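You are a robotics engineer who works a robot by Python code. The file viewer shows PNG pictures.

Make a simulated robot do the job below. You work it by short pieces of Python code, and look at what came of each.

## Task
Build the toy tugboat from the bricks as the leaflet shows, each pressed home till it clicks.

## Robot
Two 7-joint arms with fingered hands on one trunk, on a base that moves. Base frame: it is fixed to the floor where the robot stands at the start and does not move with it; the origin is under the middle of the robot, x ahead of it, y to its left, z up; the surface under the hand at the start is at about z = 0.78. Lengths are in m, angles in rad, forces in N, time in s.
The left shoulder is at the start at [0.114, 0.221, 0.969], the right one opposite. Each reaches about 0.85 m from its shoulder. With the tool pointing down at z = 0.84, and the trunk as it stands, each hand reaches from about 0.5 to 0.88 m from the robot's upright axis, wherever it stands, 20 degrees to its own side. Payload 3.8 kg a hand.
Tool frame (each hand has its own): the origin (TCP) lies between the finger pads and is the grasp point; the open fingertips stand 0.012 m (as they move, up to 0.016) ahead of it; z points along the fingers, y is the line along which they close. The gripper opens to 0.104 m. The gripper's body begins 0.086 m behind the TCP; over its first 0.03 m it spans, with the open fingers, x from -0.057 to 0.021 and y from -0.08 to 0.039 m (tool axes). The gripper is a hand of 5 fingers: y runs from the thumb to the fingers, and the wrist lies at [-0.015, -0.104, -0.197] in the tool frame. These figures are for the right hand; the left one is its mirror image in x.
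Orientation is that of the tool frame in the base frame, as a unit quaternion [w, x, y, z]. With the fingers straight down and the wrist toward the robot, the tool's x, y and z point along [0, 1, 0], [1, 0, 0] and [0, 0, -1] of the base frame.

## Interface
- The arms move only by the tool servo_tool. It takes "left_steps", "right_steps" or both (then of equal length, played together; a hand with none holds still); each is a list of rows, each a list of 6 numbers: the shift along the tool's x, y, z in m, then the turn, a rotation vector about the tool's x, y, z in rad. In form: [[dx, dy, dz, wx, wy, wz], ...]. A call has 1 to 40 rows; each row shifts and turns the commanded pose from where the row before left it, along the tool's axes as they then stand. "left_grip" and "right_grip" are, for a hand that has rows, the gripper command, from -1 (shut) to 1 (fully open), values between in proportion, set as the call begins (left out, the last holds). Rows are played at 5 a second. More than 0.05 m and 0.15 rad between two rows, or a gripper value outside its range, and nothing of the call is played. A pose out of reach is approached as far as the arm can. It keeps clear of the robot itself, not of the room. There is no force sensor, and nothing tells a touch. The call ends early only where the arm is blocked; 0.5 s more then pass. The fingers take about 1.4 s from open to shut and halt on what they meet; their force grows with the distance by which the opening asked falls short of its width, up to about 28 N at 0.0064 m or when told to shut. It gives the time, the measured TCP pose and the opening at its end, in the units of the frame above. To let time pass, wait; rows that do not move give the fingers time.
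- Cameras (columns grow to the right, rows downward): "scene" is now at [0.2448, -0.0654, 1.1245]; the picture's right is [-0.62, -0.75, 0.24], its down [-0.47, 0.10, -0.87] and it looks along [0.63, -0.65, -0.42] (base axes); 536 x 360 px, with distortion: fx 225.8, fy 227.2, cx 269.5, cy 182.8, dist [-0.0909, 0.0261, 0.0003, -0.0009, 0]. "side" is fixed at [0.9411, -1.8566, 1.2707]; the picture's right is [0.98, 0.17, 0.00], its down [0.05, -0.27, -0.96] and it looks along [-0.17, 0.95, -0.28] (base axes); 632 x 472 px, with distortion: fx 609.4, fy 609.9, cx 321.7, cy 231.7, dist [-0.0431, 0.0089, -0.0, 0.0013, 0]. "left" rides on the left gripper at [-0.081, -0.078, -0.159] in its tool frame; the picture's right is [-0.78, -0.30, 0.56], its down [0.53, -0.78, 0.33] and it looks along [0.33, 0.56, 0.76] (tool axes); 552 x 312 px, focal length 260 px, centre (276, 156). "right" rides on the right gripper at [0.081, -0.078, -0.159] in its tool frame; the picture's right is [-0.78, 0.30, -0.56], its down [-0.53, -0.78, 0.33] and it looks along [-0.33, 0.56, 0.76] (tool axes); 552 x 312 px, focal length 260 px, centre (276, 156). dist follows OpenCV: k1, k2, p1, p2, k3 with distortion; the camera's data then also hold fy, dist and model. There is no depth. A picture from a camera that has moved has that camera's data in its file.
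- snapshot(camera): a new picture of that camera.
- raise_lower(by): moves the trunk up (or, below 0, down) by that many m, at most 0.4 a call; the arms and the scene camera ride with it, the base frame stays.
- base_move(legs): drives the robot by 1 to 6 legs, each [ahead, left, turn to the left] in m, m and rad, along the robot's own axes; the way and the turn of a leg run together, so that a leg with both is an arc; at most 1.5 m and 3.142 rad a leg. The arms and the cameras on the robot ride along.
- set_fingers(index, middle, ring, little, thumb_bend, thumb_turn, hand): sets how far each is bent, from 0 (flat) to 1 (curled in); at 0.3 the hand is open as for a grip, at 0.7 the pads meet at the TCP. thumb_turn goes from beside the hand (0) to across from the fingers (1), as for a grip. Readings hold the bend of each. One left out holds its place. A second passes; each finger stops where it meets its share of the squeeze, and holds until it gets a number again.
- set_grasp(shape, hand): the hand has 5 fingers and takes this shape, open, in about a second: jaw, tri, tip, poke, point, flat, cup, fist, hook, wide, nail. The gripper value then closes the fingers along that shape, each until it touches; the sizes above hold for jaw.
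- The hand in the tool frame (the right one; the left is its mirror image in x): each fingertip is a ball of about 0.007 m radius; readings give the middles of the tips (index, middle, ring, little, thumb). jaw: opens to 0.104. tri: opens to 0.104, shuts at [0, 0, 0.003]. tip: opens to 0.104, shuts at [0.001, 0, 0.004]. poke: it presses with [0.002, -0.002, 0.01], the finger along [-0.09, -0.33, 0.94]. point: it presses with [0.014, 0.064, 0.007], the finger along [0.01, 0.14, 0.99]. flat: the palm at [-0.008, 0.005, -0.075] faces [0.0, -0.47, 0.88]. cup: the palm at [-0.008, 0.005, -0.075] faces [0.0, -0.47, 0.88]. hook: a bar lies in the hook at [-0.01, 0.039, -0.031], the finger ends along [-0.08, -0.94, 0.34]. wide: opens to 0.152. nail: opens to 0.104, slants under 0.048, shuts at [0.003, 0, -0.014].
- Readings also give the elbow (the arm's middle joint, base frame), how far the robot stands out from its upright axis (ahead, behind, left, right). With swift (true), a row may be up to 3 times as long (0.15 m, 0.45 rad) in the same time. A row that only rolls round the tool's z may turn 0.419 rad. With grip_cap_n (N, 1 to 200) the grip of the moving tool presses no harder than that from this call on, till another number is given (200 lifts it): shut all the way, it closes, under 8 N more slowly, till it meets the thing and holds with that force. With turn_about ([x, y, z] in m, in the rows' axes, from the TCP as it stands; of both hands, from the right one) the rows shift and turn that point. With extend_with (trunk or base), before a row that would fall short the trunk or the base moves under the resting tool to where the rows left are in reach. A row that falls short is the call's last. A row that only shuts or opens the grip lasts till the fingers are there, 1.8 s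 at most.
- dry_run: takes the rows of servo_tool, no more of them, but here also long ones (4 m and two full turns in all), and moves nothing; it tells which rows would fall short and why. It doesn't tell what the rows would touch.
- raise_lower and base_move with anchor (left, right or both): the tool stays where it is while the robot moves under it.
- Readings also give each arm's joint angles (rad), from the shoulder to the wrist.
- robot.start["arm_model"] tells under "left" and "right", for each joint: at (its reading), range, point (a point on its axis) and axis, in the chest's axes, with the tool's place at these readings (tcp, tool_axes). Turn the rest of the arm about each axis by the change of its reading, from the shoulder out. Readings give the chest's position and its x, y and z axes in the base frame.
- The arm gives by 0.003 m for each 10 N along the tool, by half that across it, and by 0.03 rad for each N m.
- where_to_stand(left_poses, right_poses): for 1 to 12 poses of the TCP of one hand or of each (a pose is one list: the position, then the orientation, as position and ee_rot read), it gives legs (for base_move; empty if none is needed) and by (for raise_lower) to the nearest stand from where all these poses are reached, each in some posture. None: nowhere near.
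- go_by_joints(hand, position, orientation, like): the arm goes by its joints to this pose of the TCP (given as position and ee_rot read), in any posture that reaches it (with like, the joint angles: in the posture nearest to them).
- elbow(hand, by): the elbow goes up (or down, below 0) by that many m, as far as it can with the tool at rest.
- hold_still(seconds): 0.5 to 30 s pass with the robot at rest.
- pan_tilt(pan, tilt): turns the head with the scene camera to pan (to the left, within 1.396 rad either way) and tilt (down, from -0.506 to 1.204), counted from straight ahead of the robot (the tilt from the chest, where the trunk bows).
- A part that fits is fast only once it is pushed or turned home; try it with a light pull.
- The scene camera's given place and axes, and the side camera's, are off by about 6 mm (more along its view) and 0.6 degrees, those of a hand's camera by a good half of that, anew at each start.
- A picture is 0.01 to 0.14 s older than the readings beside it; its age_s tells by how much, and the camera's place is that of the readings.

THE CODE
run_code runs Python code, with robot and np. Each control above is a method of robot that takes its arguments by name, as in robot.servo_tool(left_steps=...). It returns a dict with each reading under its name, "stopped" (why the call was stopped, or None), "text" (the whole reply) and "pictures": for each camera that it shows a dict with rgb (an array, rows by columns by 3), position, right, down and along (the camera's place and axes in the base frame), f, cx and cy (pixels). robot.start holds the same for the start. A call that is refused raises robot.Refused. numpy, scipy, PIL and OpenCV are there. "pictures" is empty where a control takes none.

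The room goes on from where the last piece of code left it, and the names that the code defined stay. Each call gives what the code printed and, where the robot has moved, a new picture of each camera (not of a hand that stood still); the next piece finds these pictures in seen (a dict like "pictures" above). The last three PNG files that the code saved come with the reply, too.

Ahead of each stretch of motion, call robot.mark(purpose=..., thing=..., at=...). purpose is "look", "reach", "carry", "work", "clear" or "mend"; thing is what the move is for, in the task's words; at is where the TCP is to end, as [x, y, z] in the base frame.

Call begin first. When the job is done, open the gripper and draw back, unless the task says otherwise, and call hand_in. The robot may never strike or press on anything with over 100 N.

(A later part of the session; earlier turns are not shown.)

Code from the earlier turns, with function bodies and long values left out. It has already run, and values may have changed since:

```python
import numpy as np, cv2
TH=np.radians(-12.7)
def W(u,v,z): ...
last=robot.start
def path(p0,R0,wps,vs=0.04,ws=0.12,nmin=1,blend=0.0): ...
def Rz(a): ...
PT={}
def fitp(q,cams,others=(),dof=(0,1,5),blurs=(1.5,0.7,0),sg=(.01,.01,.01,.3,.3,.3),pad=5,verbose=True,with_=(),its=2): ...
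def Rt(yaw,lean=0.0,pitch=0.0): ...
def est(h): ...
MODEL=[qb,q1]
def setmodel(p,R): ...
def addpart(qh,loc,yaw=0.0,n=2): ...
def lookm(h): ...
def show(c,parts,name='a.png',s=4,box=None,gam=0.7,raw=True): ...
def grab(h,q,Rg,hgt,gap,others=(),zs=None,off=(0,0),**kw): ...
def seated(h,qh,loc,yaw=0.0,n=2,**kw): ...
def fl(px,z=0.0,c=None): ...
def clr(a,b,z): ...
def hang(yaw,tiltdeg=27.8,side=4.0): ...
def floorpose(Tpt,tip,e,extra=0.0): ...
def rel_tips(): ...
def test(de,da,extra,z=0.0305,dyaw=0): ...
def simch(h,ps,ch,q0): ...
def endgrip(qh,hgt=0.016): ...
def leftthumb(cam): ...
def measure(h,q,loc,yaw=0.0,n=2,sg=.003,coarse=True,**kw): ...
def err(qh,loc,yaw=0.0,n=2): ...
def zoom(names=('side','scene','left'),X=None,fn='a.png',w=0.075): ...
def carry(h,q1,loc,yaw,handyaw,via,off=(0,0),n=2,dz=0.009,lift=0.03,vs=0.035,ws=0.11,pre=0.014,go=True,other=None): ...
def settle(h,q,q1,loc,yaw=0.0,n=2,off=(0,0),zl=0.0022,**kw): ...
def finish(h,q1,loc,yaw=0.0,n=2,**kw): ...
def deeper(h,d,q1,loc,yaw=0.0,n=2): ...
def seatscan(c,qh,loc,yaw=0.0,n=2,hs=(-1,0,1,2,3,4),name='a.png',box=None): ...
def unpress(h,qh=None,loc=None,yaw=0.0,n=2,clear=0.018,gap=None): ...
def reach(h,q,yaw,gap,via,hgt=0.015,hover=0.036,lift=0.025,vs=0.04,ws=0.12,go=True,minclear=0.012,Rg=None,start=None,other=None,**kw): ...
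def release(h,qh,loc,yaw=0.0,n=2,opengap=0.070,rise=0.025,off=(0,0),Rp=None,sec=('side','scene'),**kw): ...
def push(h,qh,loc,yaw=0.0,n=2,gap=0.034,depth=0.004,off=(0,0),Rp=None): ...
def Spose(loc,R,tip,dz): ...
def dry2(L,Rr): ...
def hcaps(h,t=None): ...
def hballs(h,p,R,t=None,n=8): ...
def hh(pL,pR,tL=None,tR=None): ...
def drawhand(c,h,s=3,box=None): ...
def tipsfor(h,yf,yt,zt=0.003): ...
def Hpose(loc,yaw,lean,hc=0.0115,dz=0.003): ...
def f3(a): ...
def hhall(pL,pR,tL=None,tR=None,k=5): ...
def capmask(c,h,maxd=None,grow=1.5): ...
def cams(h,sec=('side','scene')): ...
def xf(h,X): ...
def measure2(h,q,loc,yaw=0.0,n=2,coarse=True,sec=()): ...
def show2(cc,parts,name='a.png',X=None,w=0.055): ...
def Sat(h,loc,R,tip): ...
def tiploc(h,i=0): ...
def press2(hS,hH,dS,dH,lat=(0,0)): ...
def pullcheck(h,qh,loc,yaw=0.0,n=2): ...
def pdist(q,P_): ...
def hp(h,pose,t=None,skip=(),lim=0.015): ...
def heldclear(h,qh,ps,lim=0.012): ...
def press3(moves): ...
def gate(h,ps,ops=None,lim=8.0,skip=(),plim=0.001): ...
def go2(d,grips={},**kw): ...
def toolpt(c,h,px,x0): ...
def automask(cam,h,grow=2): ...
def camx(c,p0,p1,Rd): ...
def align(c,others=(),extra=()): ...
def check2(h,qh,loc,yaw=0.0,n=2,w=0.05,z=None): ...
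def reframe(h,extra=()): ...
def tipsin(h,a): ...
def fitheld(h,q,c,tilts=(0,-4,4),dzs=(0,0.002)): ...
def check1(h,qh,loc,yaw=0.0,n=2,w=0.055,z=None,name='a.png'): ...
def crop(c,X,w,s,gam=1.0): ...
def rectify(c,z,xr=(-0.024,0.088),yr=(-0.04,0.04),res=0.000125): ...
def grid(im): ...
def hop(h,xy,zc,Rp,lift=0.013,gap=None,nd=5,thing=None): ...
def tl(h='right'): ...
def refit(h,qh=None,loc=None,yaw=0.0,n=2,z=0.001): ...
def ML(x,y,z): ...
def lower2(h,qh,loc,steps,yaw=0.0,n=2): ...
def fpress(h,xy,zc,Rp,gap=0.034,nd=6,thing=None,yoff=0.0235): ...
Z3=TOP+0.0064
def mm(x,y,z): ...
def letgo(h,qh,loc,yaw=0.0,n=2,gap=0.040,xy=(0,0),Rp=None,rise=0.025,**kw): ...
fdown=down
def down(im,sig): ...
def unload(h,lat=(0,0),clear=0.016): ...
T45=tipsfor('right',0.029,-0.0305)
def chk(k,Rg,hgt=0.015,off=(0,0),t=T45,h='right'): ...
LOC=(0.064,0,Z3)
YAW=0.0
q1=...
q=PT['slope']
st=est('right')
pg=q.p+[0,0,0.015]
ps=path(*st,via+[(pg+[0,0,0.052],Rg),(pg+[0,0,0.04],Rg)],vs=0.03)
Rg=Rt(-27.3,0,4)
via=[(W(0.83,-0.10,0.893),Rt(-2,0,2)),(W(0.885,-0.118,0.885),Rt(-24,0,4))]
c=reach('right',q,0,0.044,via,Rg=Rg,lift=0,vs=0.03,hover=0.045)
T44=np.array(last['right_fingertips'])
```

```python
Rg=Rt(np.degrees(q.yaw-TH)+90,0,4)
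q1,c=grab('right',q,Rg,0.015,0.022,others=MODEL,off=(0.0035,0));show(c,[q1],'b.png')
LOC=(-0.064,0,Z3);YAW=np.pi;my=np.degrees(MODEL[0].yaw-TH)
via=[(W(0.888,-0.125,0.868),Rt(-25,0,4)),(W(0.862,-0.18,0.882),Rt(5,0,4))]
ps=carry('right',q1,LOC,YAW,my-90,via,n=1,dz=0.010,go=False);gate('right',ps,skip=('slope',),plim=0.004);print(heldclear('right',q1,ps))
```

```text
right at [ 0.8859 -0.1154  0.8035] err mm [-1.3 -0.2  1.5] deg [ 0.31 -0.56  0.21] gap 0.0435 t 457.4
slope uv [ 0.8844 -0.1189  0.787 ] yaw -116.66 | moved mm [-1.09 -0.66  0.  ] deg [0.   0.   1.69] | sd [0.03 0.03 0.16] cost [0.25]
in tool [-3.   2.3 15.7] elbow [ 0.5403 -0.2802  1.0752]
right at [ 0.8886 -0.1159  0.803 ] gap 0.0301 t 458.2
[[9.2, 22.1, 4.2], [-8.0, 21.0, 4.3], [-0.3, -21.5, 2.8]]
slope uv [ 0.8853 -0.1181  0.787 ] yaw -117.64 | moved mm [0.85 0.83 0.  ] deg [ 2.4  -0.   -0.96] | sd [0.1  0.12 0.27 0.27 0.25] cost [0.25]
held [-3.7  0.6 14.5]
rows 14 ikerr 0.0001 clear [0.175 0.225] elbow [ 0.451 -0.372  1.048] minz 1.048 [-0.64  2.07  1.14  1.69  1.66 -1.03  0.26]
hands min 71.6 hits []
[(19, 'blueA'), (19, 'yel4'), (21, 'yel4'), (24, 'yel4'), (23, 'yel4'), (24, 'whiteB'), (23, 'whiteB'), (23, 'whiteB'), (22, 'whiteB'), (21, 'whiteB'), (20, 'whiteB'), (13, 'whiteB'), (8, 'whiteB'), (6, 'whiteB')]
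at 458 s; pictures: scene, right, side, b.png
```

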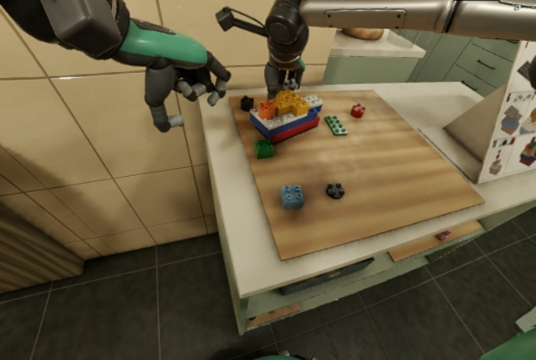

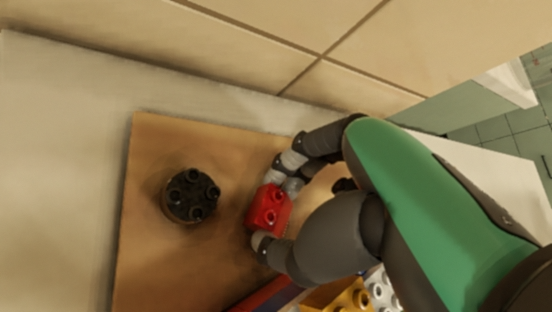

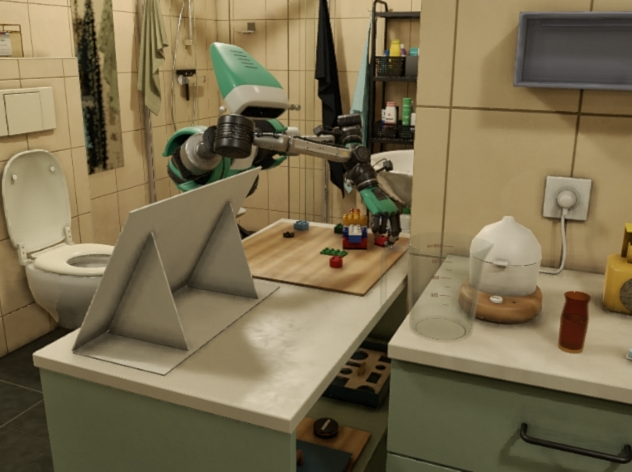

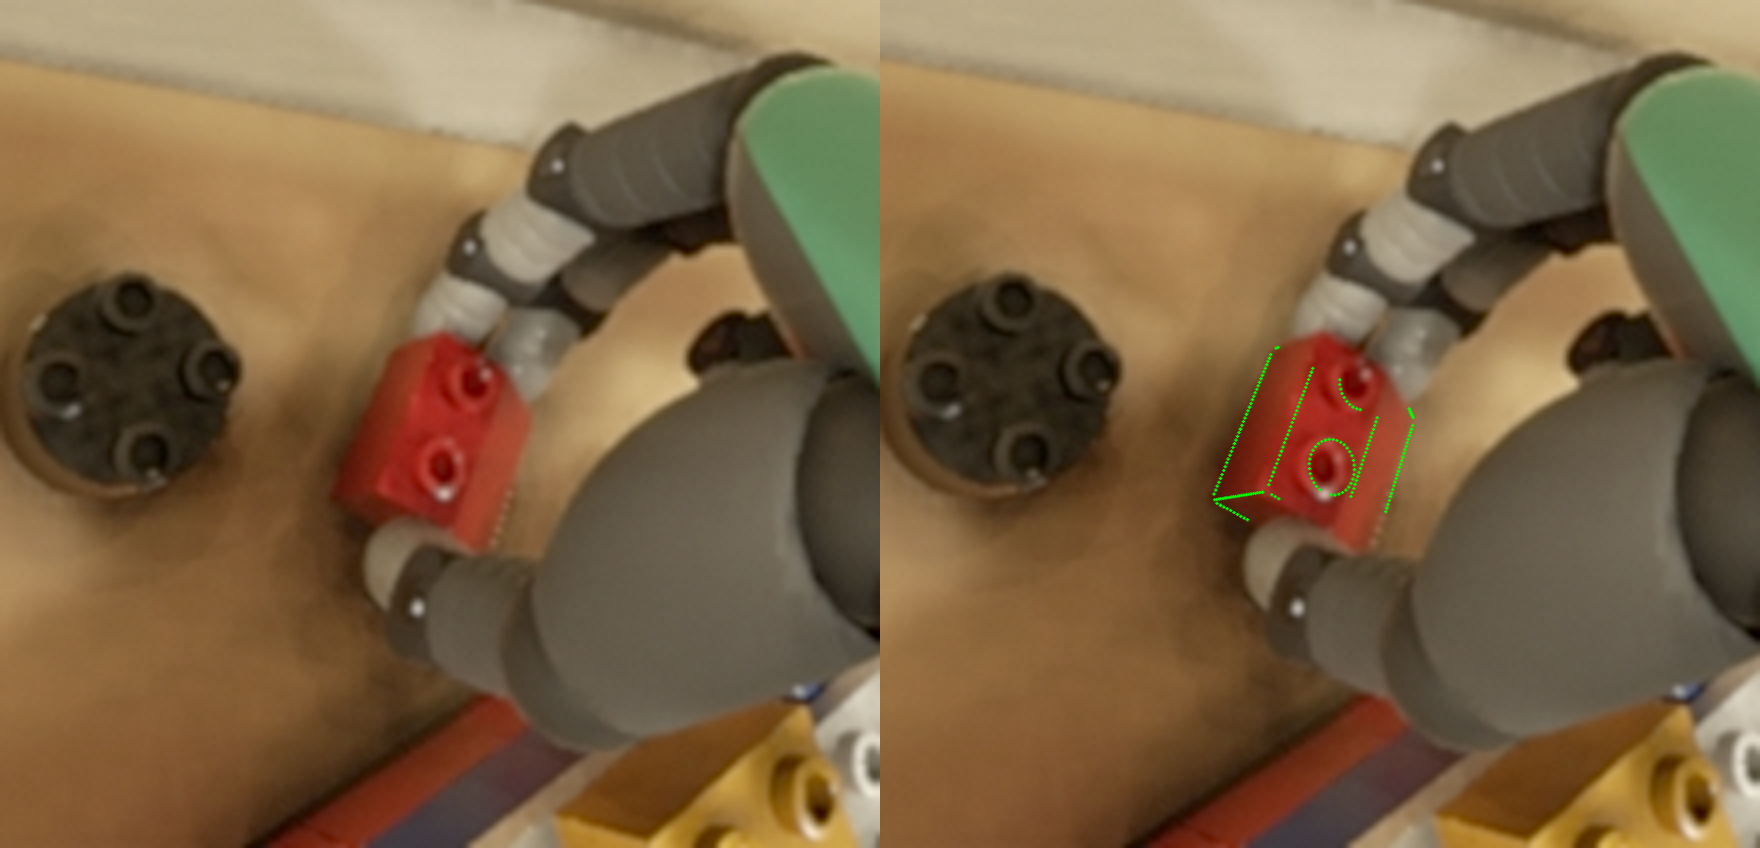

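```python
carry('right',q1,LOC,YAW,my-90,via,n=1,dz=0.010)
q1,cc=measure2('right',q,LOC,YAW,1);q1,cc=measure2('right',q,LOC,YAW,1,coarse=False);show2(cc,MODEL+[q1],w=0.045)
```

```text
rows 14 ikerr 0.0001 clear [0.175 0.225] elbow [ 0.451 -0.372  1.048] minz 1.048 [-0.64  2.07  1.14  1.69  1.66 -1.03  0.26]
right [ 0.8326 -0.184   0.8664] t 461.4 [[9.2, 22.1, 4.2], [-9.1, 21.8, 4.6], [-0.3, -18.8, 1.1]] elbow [ 0.4498 -0.3698  1.0514]
model [ 0.8099 -0.1292  0.7885] 109.72 moved [ 0.03 -0.09 -0.01] -0.02 | held moved [ 1.11  0.49 -0.64] [-1.46  0.02 -1.25] sd [0.17 0.2  0.39] [0.31 0.36 0.38] cams [] [0.54]
align left [ 2.1  1.  -3.5] [ 0.21 -0.02 -0.13] 0.73
model [ 0.8099 -0.1292  0.7885] 109.73 moved [ 0.01  0.01 -0.02] 0.0 | held moved [-1.2   0.89  2.43] [0.77 0.31 0.02] sd [0.1  0.1  0.15] [0.31 0.31 0.34] cams [-0.1  0.1] [0.54, 0.73]
slope vs seat (model axes) mm [ 1.57 -0.9  13.02] deg [ 0.74  0.64 -1.12]
held [-2.5  0.8 12.7]
model [ 0.8099 -0.1292  0.7885] 109.72 moved [-0.01 -0.01  0.02] -0.01 | held moved [ 0.99 -0.79 -2.12] [-0.71 -0.18 -0.03] sd [0.19 0.19 0.4 ] [0.32 0.36 0.37] cams [] [0.58]
align left [ 2.1  1.  -3.5] [ 0.18 -0.03 -0.12] 0.73
model [ 0.8099 -0.1292  0.7885] 109.73 moved [ 0.01  0.   -0.02] 0.0 | held moved [-1.02  0.84  2.16] [0.74 0.09 0.14] sd [0.1  0.1  0.16] [0.32 0.3  0.34] cams [-0.1  0. ] [0.58, 0.73]
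slope vs seat (model axes) mm [ 1.63 -0.91 13.06] deg [ 0.65  0.64 -1.  ]
held [-2.4  0.8 12.7]
at 461 s; pictures: scene, right, side, a.png
```

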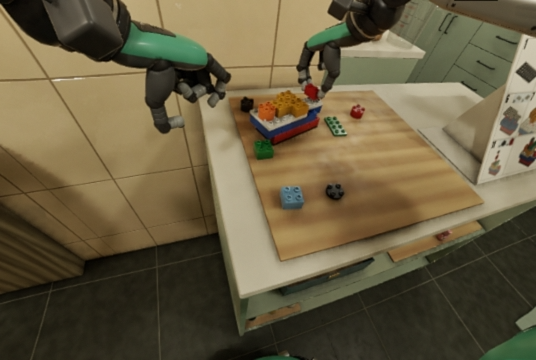

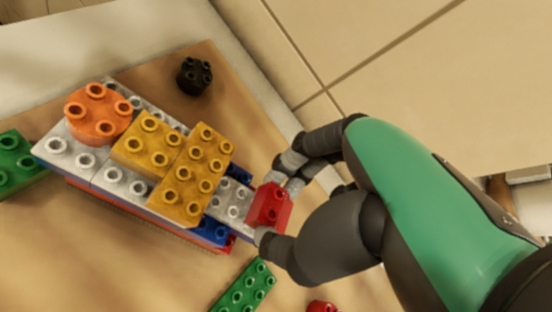

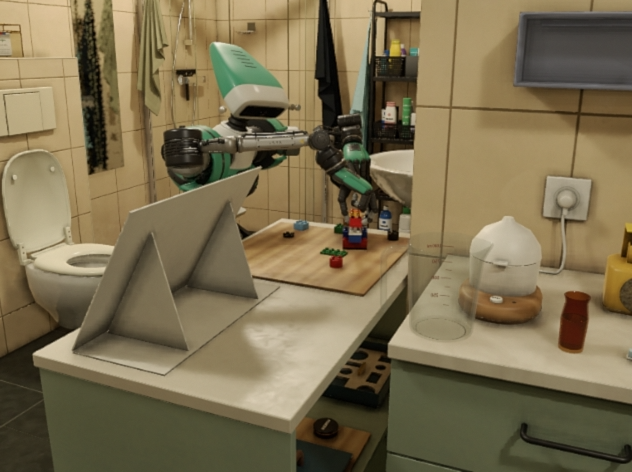

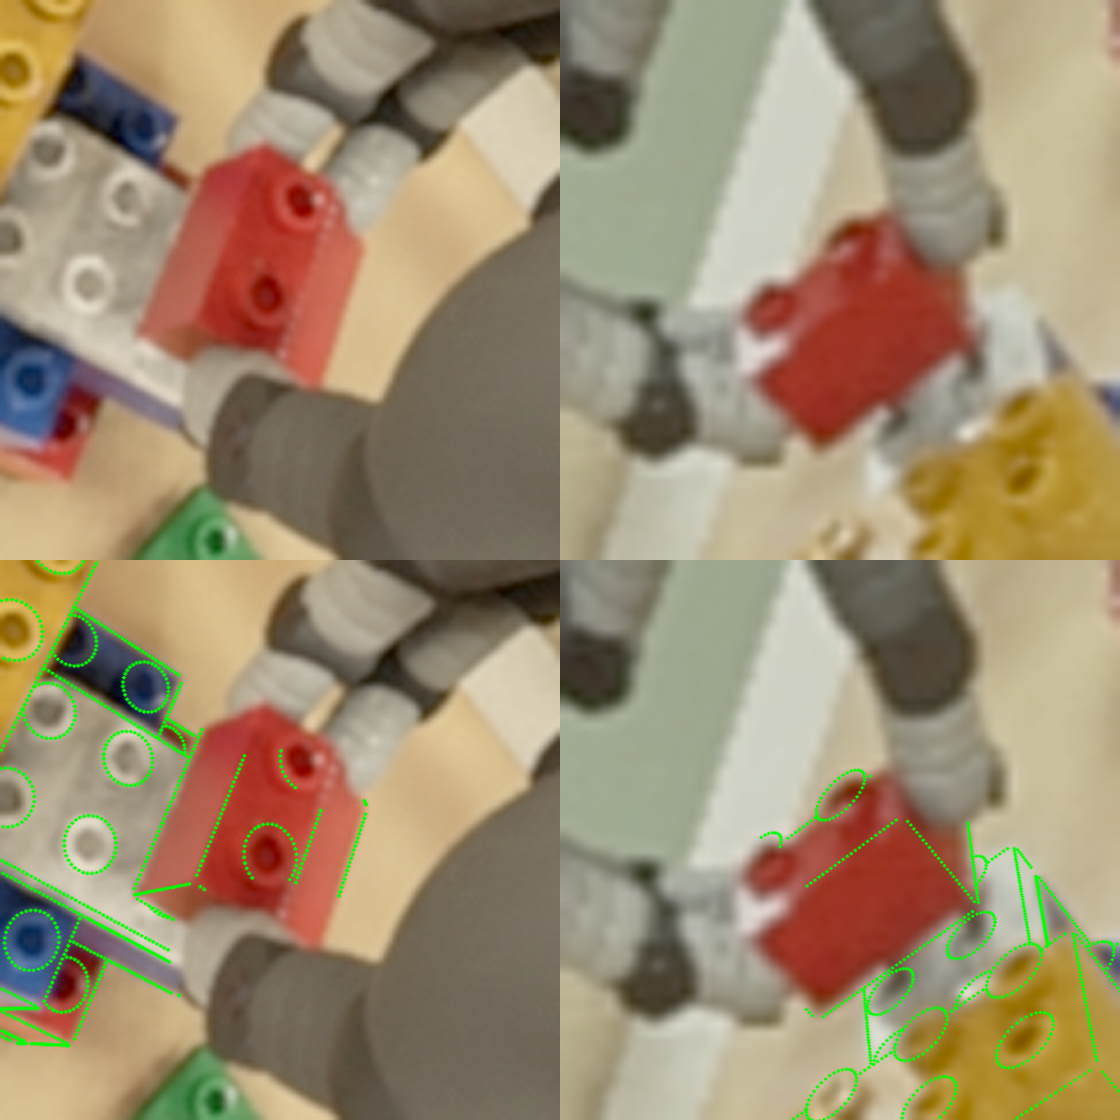

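```python
lower2('right',q1,LOC,[(0.6,-0.1,10.5),(0.15,0.15,7.2),(0.15,0.15,5.0),(0.15,0.15,3.4),(0.15,0.15,2.8)],YAW,1)
for k in range(2): q1,cc=measure2('right',q,LOC,YAW,1,coarse=False)
show2(cc,MODEL+[q1],w=0.045)
```

```text
right at [ 0.8316 -0.1862  0.857 ] err mm [1.5 0.7 1.9] deg [ 0.2  -0.   -0.04] gap 0.027 t 462.5
model [ 0.8101 -0.1288  0.7891] 109.43 moved [0.2  0.41 0.61] -0.3 | held moved [ 0.76 -0.62 -1.98] [-0.74  0.96 -0.48] sd [0.28 0.21 0.47] [0.34 0.44 0.42] cams [] [0.54]
align left [ 1.7  0.6 -4. ] [ 0.13 -0.04  0.01] 0.73
model [ 0.8101 -0.1288  0.7891] 109.43 moved [-0.   -0.    0.01] 0.0 | held moved [-0.79  0.41  1.38] [ 0.63  0.02 -0.2 ] sd [0.16 0.11 0.16] [0.31 0.4  0.4 ] cams [ 0.1 -0. ] [0.54, 0.73]
slope vs seat (model axes) mm [-0.18  0.26  3.03] deg [ 0.94 -0.4  -0.55]
held [-2.6  0.6 13.3]
model [ 0.8101 -0.1288  0.7891] 109.43 moved [ 0. -0. -0.] -0.0 | held moved [ 0.6  -0.36 -1.12] [-0.59  0.25  0.09] sd [0.22 0.18 0.36] [0.33 0.44 0.4 ] cams [] [0.51]
align left [ 1.5  0.9 -3.9] [0.2  0.   0.05] 0.67
model [ 0.8101 -0.1288  0.7891] 109.43 moved [0. 0. 0.] 0.0 | held moved [-0.74  0.41  1.28] [ 0.6  -0.13 -0.12] sd [0.15 0.12 0.18] [0.3 0.4 0.4] cams [0. 0.] [0.51, 0.67]
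slope vs seat (model axes) mm [-0.08  0.4   3.19] deg [ 1.05 -0.44 -0.58]
held [-2.5  0.5 13.1]
at 463 s; pictures: scene, right, side, a.png
```

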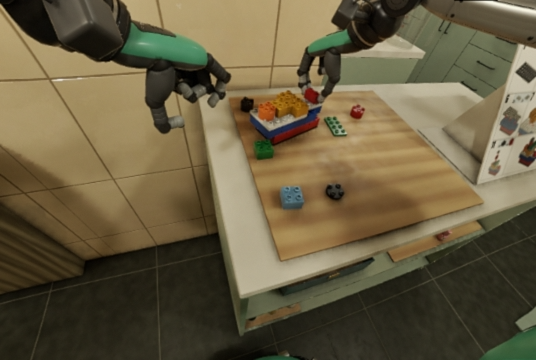

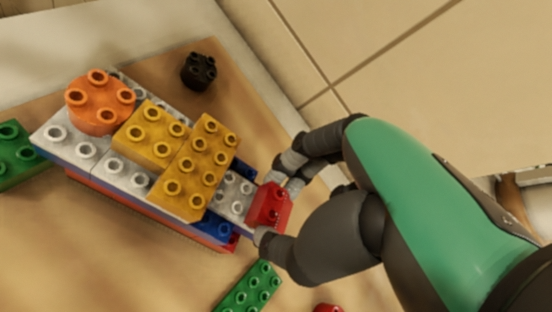

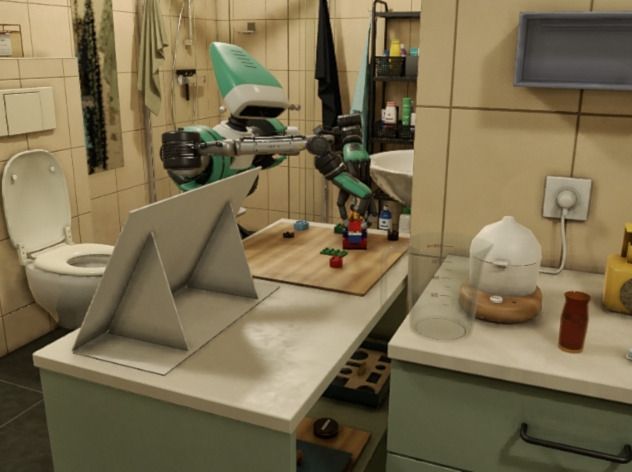

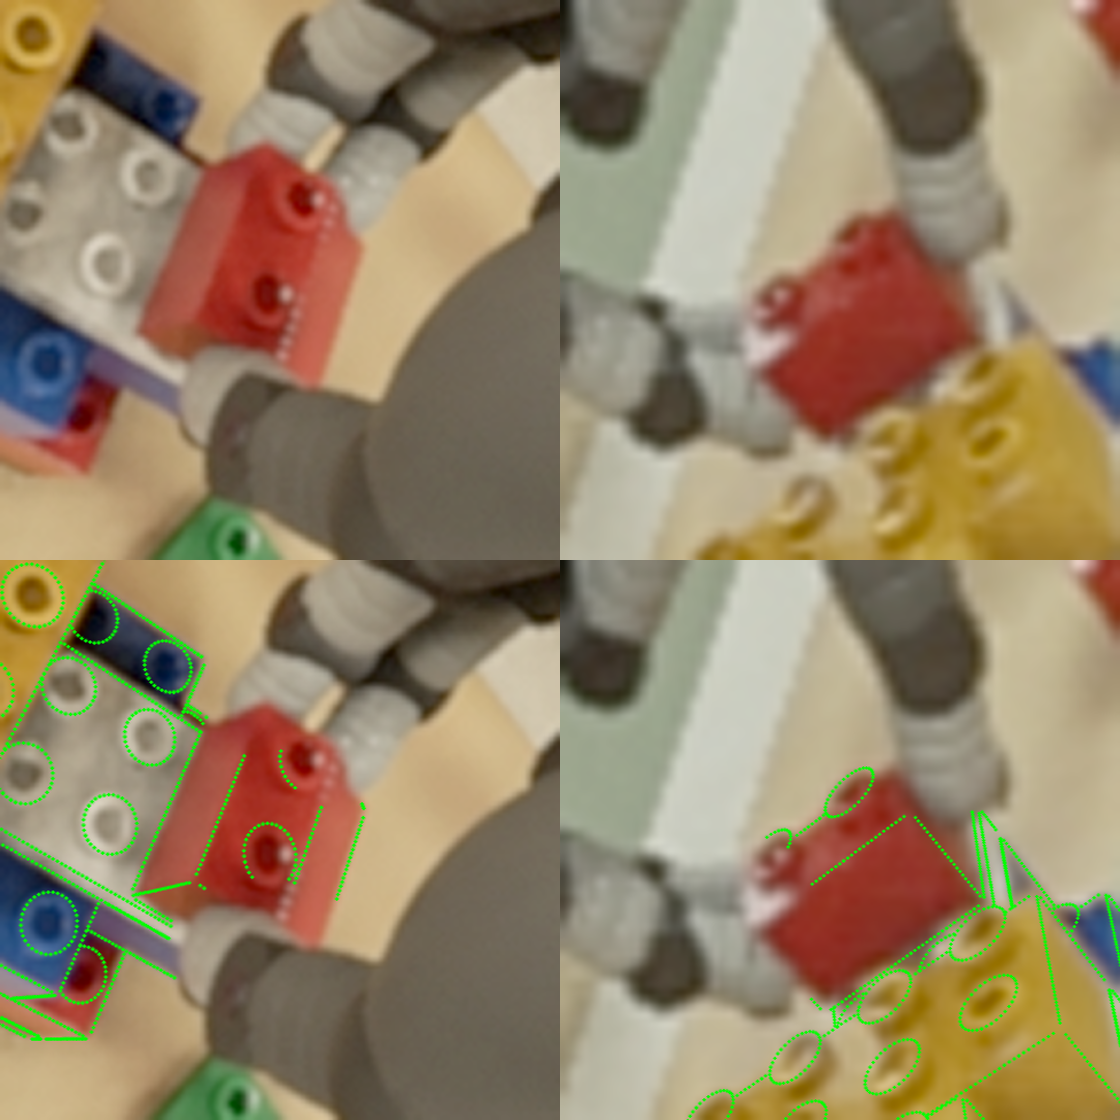

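```python
cc=letgo('right',q1,LOC,YAW,1,gap=0.066,xy=(-0.004,0),Rp=Rt(19.4));cc=check2('right',q1,LOC,YAW,1,w=0.045,z=0.003)
```

```text
right at [ 0.7972 -0.2056  0.8841] err mm [ 1.7  0.5 -0.4] deg [-0.11 -0.2   0.36] gap 0.0646 t 465.6
model [ 0.8095 -0.1281  0.7893] 109.6 moved [-0.03 -0.04  0.09] 0.01 | held moved [-0.37  0.08  0.15] [-0.65  0.71  0.06] sd [0.25 0.14 0.39] [0.22 0.35 0.25] cams [] [0.57]
slope vs seat (model axes) mm [0.16 0.45 3.06] deg [0.89 0.38 0.05]
0 [-58.1  -0.7  91.3]
1 [-76.5  -1.6  90.5]
4 [-68.4  78.9  91.4]
align left [ 2.1 -0.6 -4. ] [ 0.04  0.09 -0.19] 0.88
model [ 0.8095 -0.1281  0.7892] 109.6 moved [-0.   -0.03  0.04] 0.01 | held moved [-0.18  0.02  0.  ] [-0.43  0.65  0.2 ] sd [0.08 0.06 0.11] [0.2  0.23 0.21] cams [ 0.2 -0. ] [0.61, 0.89]
slope vs seat (model axes) mm [0.07 0.29 2.96] deg [0.75 0.19 0.19]
at 466 s; pictures: scene, right, side, a.png
```

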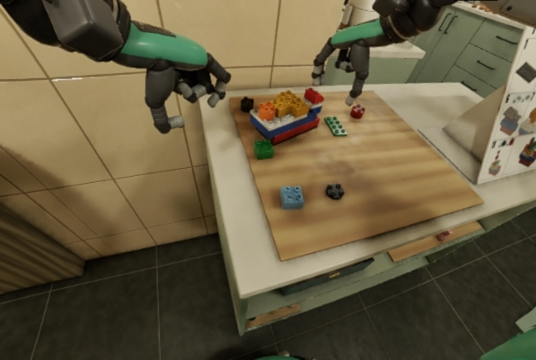

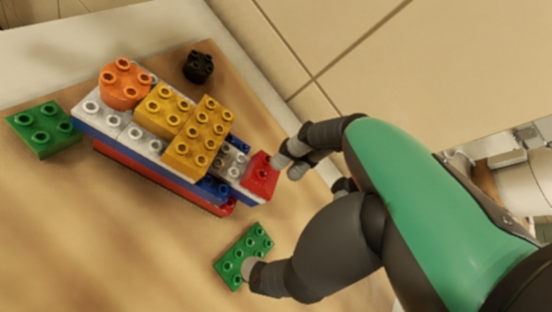

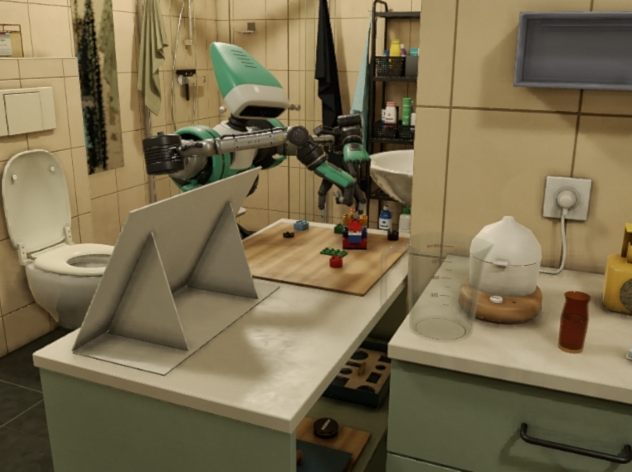

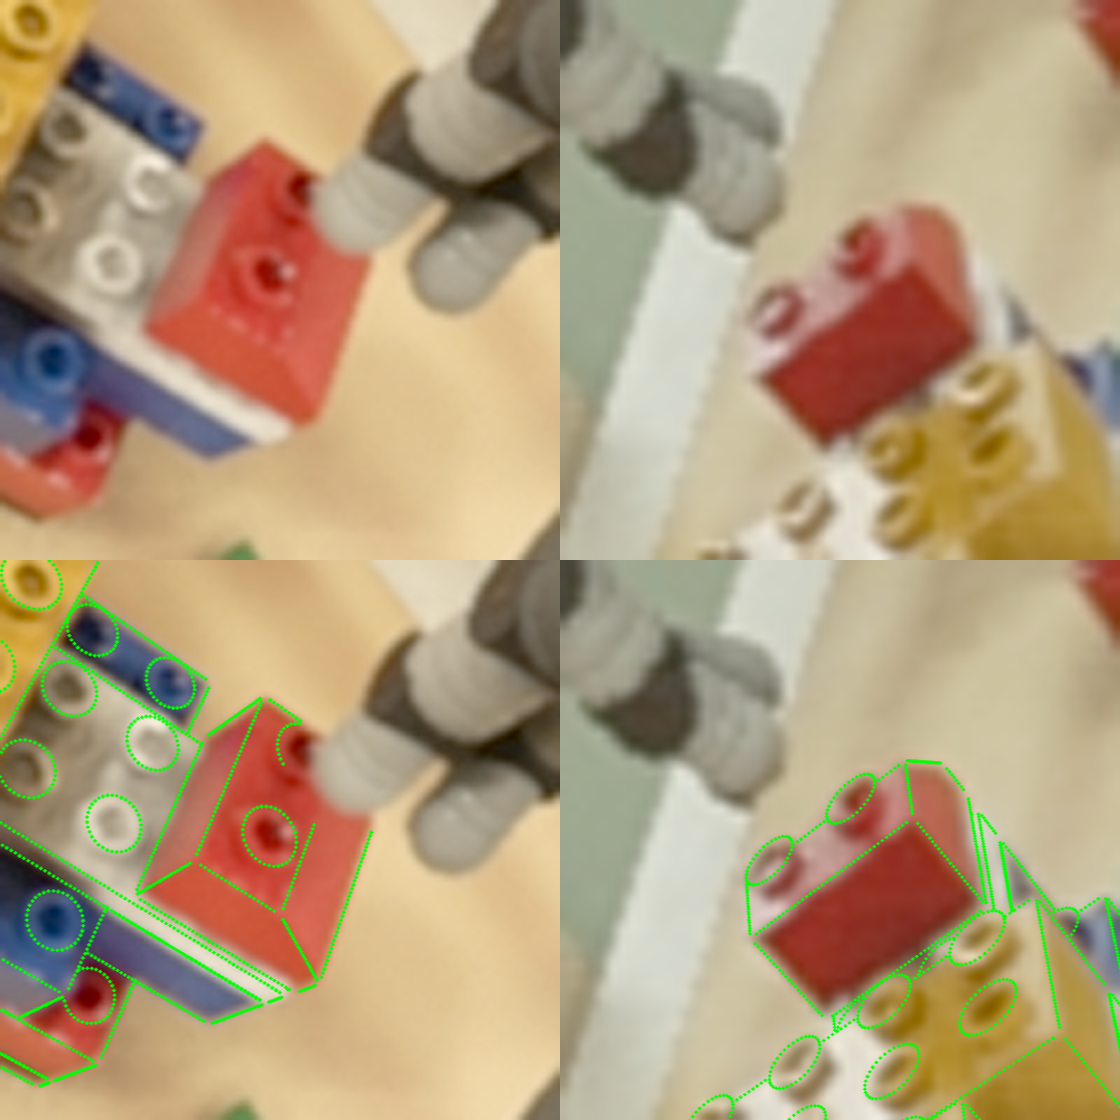

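```python
fdown('right',q1,LOC,14.0,xy=(-0.0042,0),ballh=8.5,k=0.12)
c=lookm('right');seatscan(c,q1,LOC,YAW,1,name='b.png');cc=check2('right',q1,LOC,YAW,1,w=0.04,z=0.001)
```

```text
[[-0.6, 0.8, -4.1], [-0.9, 1.2, -9.0], [-0.9, 0.7, -13.3], [-0.9, 0.3, -17.5], [-0.9, -0.1, -21.8], [-0.9, -0.5, -26.0]]
right [ 0.7952 -0.2052  0.8669] lag [1.9 0.5 8.5] deg [ 0.71 -1.48  0.29] [[8.5, 38.6, 4.1], [-8.9, 40.0, 4.4], [-0.7, -40.5, 3.6]]
t 467.2
0 [-59.2   0.6  74.7]
1 [-76.6  -0.8  74.4]
4 [-68.6  79.7  73. ]
seat scan [(-1, 0.529), (0, 0.524), (1, 0.523), (2, 0.527), (3, 0.531), (4, 0.533)]
align left [ 3. -1. -1.] [-0.06 -0.01 -0.15] 0.94
model [ 0.8088 -0.1276  0.7878] 109.58 moved [-0.01 -0.04  0.03] 0.01 | held moved [-0.23  0.3  -0.17] [-1.39 -1.08  0.32] sd [0.09 0.08 0.13] [0.24 0.28 0.2 ] cams [0.2 0. ] [0.56, 0.95]
slope vs seat (model axes) mm [0.11 0.   0.8 ] deg [-0.55  1.67  0.31]
at 467 s; pictures: scene, right, side, b.png, a.png
```

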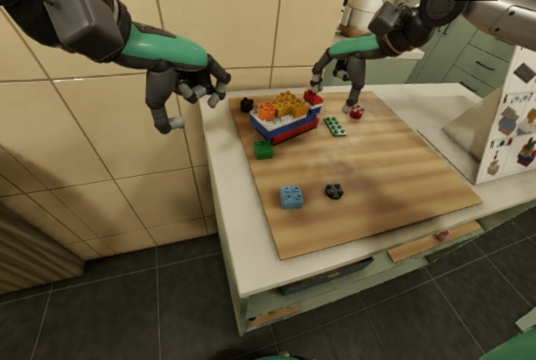

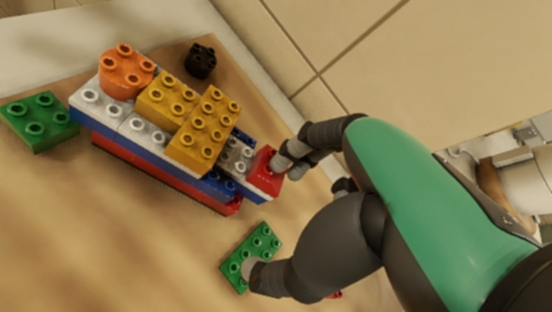

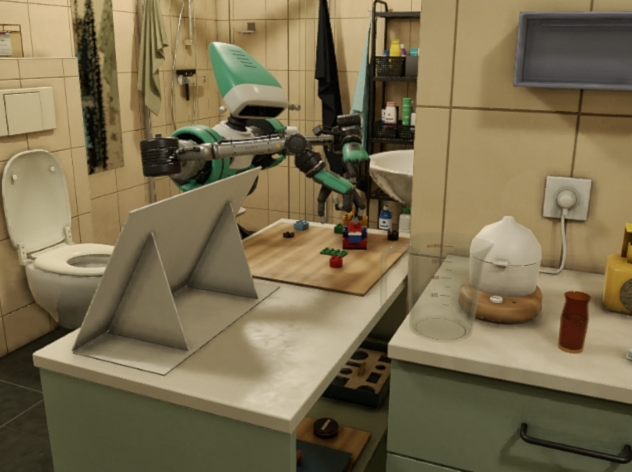

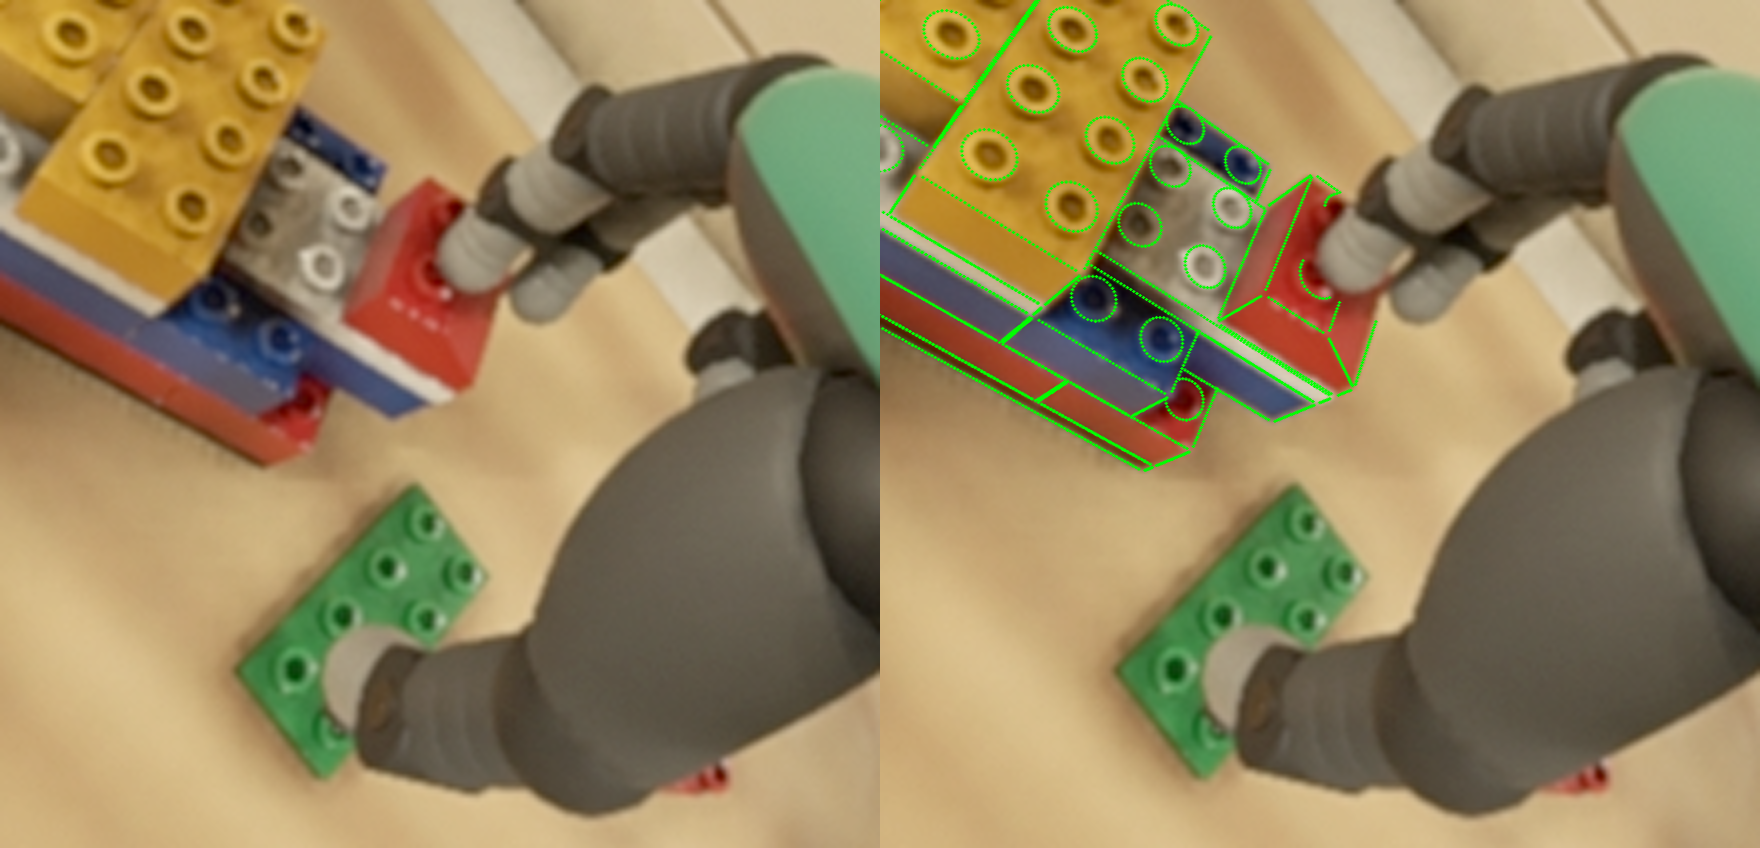

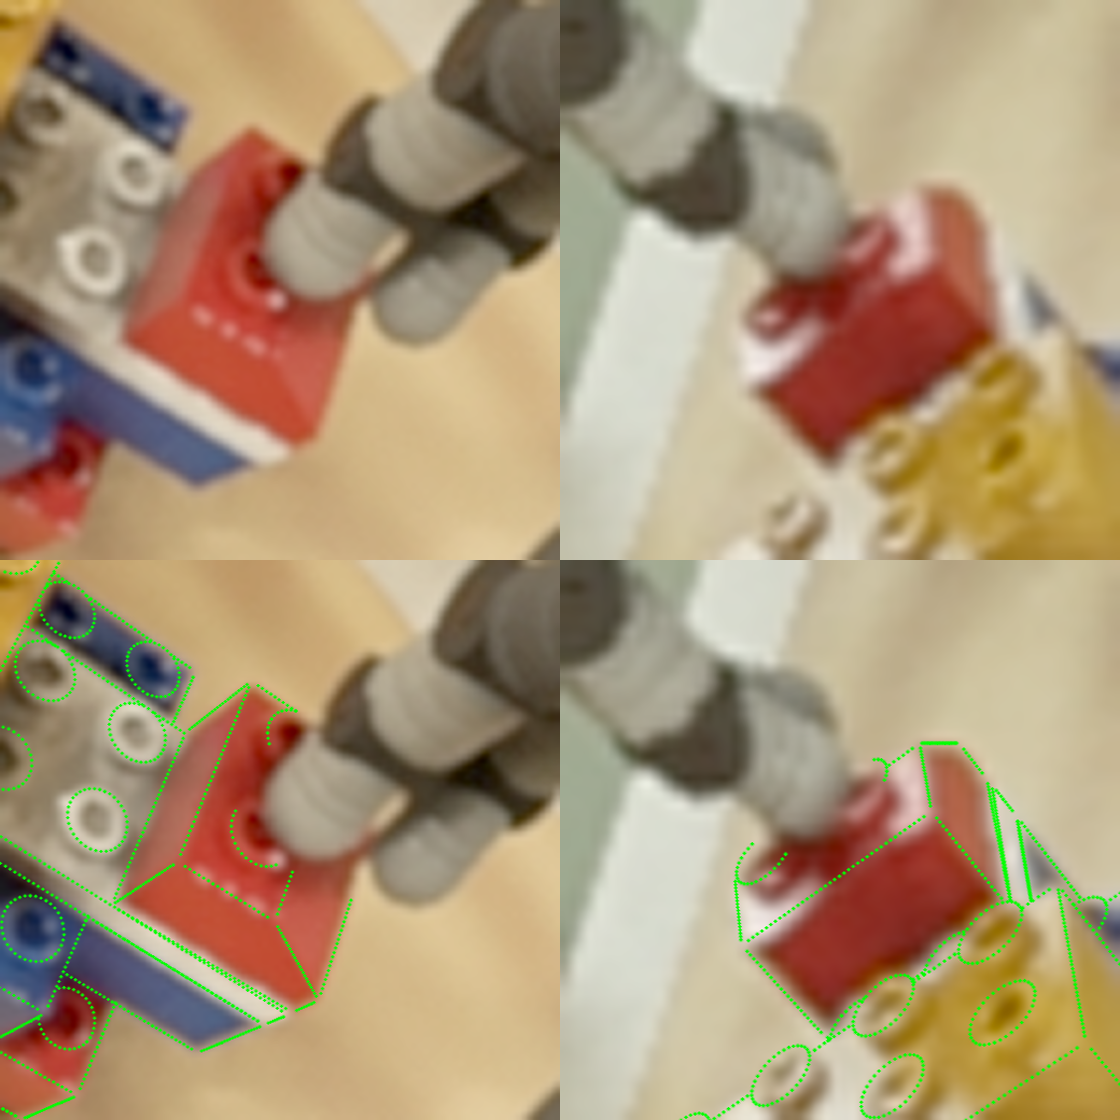

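```python
press3({'right':[(-0.2,-0.3,-2.5),(-0.4,-0.6,-5),(-0.4,-0.6,-5)]});tl()
c=lookm('right');seatscan(c,q1,LOC,YAW,1,name='b.png');cc=check2('right',q1,LOC,YAW,1,w=0.04,z=0.001)
```

```text
right [ 0.7969 -0.2066  0.8681] lag [ 0.3 -0.1 14.6] deg [ 1.08 -2.27  0.22] [[8.5, 38.0, 4.4], [-8.9, 40.0, 4.4], [-0.7, -40.5, 3.6]]
t 468.1
0 [-62.   -0.5  77.6]
1 [-79.3  -2.5  77.6]
4 [-71.2  77.9  75. ]
seat scan [(-1, 0.559), (0, 0.556), (1, 0.559), (2, 0.564), (3, 0.566), (4, 0.568)]
align left [ 3.4  1.5 -2.7] [-0.   -0.03 -0.05] 0.88
model [ 0.81   -0.1284  0.7895] 109.63 moved [ 0.   -0.02  0.03] 0.03 | held moved [ 0.19 -0.11 -1.11] [ 0.94 -1.44  0.45] sd [0.1  0.07 0.12] [0.26 0.28 0.2 ] cams [ 0.1 -0. ] [0.57, 0.9]
slope vs seat (model axes) mm [-0.08 -0.4  -0.13] deg [-1.67 -0.41  0.42]
at 468 s; pictures: scene, side, b.png, a.png
```

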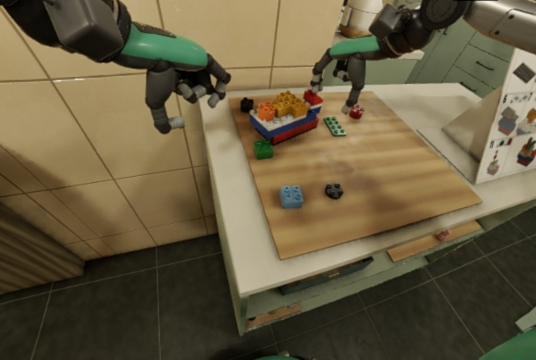

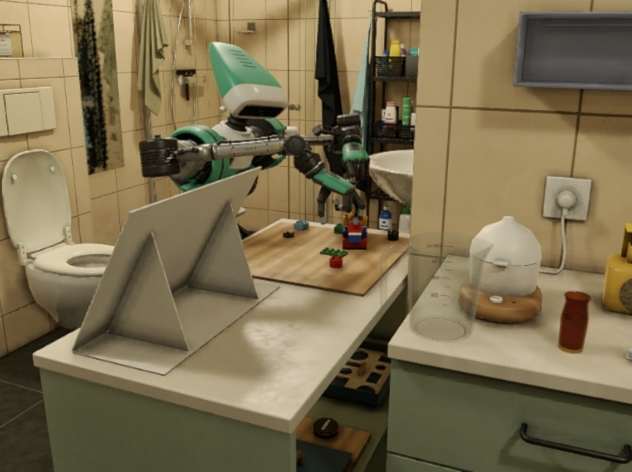

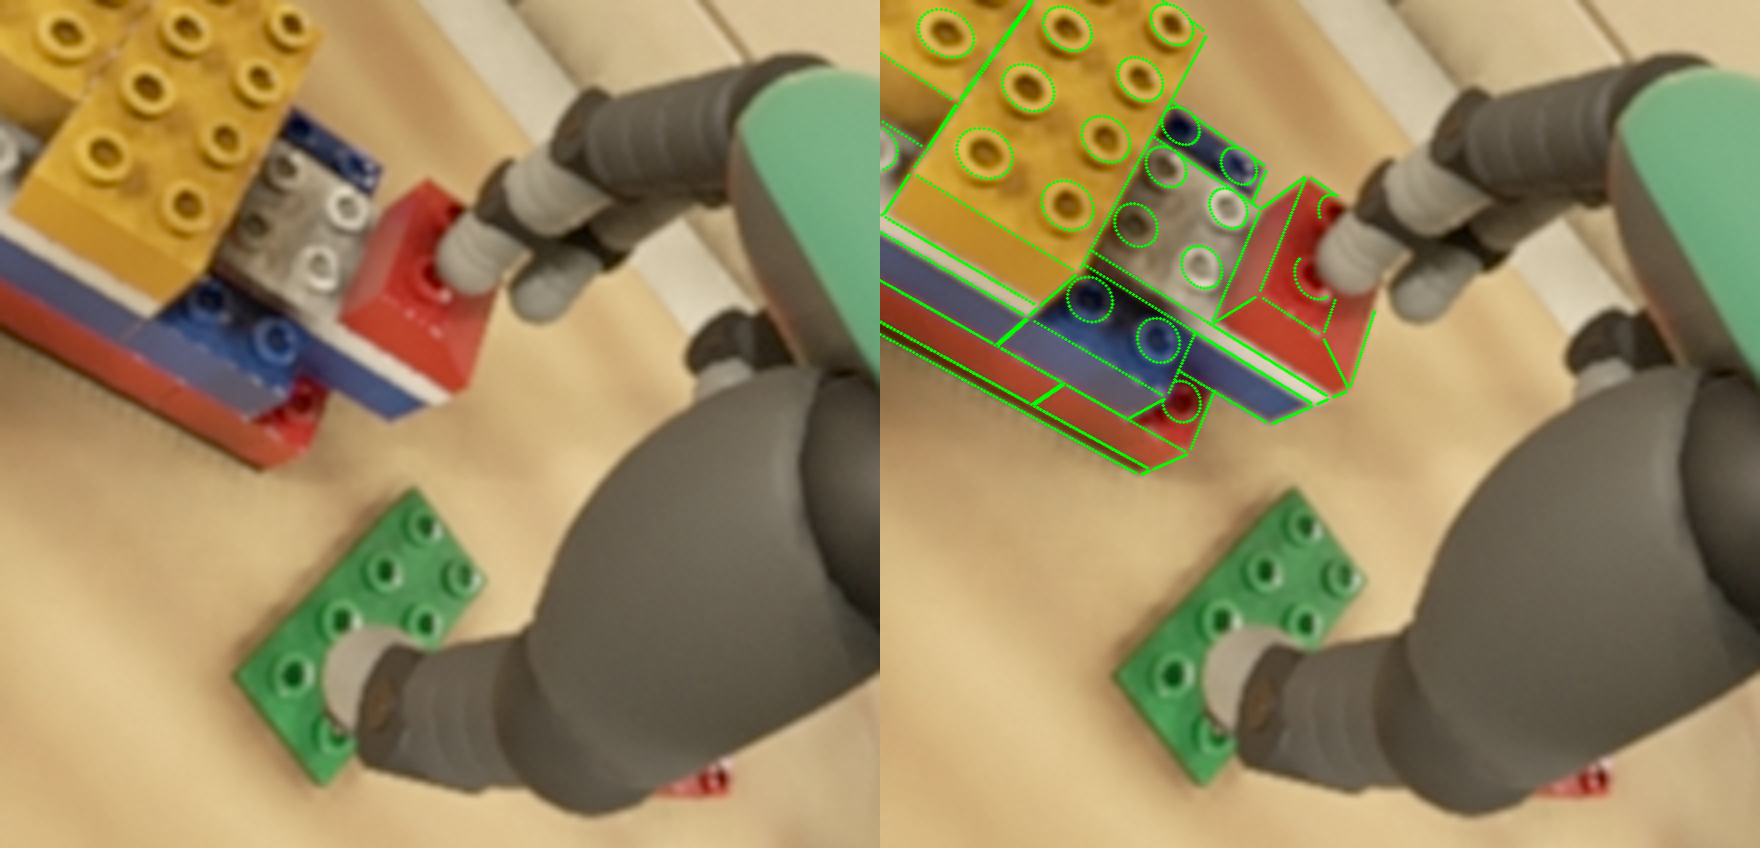

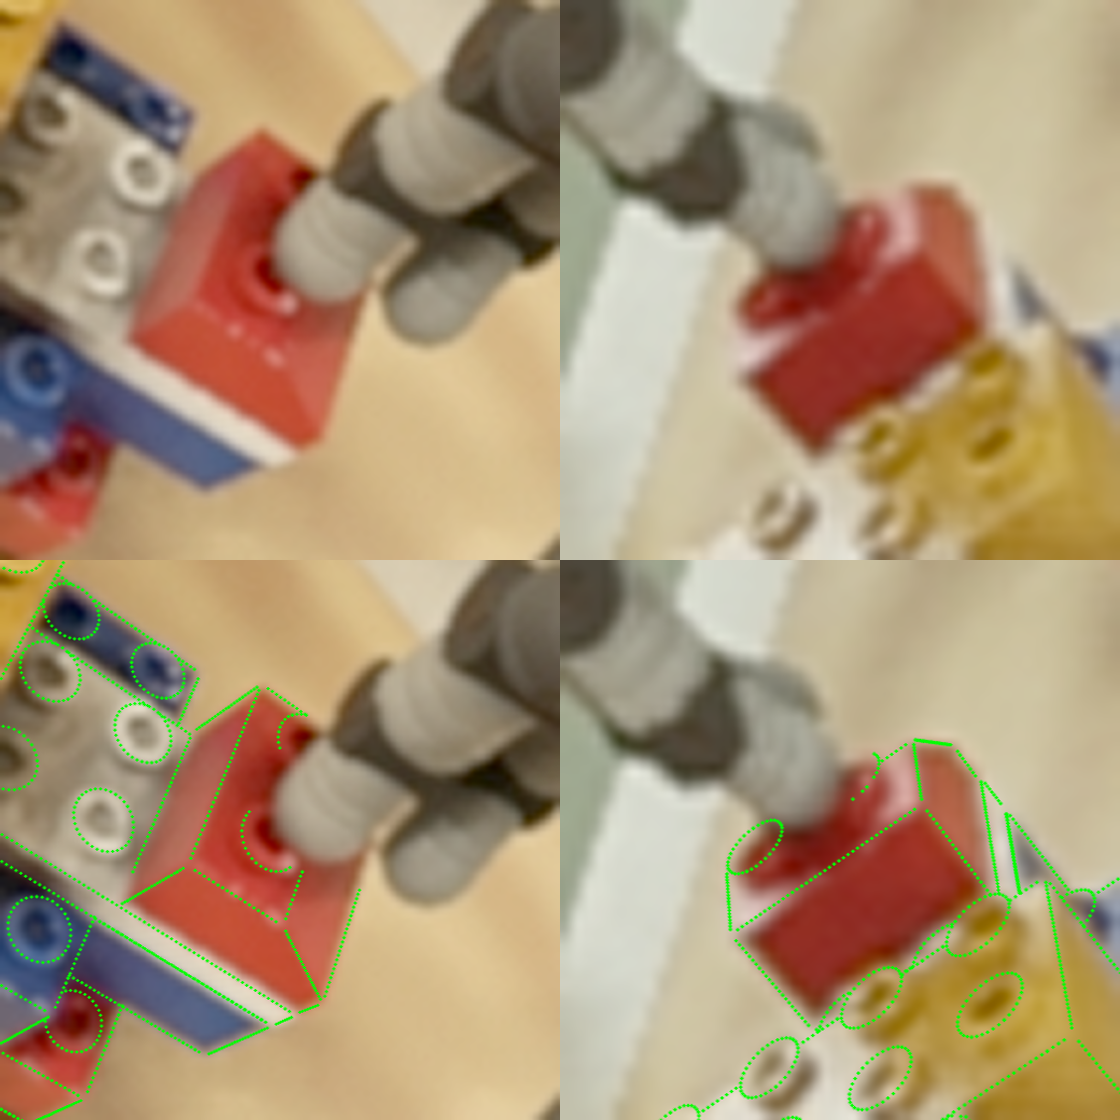

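```python
unload('right',(0,2.0),clear=0.02)
c=refit('right',q1,LOC,YAW,1,z=0);seatscan(c,q1,LOC,YAW,1,name='b.png');cc=check2('right',q1,LOC,YAW,1,w=0.04,z=0.0005);addpart(q1,LOC,YAW,1);setmodel(np.r_[MODEL[0].p[:2],0.7885],Rz(MODEL[0].yaw))
q=PT['bround'];fitp(q,c,others=MODEL,dof=(0,1,5),blurs=(2.5,1.5,0.7,0));Rg=Rt(np.degrees(q.yaw-TH));chk('bround',Rg)
via=[(W(0.85,-0.14,0.897),Rt(34)),(W(0.892,-0.068,0.882),Rt(48))]
st=est('right');pg=q.p+[0,0,0.015];ps=path(*st,via+[(pg+[0,0,0.052],Rg),(pg+[0,0,0.04],Rg)],vs=0.03)
print([hp('right',p_,T45,lim=0.012) for p_ in ps]);gate('right',ps+[(pg,Rg)],skip=('bround',))
reach('right',q,0,0.045,via,Rg=Rg,lift=0,vs=0.03,hover=0.04,go=False)
```

```text
right at [ 0.7944 -0.2074  0.8886] err mm [-0.7  0.2  0.5] deg [-0.01 -0.26  0.19] gap 0.0651 t 469.5
base uv [ 0.8128 -0.1278  0.7885] yaw 110.83 | moved mm [2.79 0.6  0.  ] deg [0.  0.  1.2] | sd [0.01 0.01 0.02] cost [0.78]
seat scan [(-1, 0.607), (0, 0.606), (1, 0.611), (2, 0.62), (3, 0.624), (4, 0.626)]
align left [ 3.4  3.1 -4.7] [ 0.12 -0.    0.04] 0.95
model [ 0.8119 -0.1284  0.7907] 110.91 moved [-0.03 -0.03  0.09] 0.03 | held moved [ 0.   -0.03 -0.4 ] [ 0.55 -0.97  0.25] sd [0.09 0.06 0.12] [0.21 0.23 0.21] cams [ 0.3 -0.1] [0.58, 0.95]
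slope vs seat (model axes) mm [ 0.02 -0.18  0.01] deg [-1.1  -0.17  0.22]
bround uv [ 0.8987 -0.0566  0.787 ] yaw 51.05 | moved mm [2.02 1.91 0.  ] deg [0.   0.   0.65] | sd [0.05 0.04 0.27] cost [0.08]
bround {}
[[], [], [], [], [], [], [], [], []]
hands min 71.4 hits []
rows 9 ikerr 0.0001 clear [0.174 0.2  ] elbow [ 0.548 -0.289  1.02 ] minz 1.02 [-0.97  2.47  1.28  1.25  2.06 -0.89 -0.46]
at 470 s; pictures: scene, right, side, b.png, a.png
```

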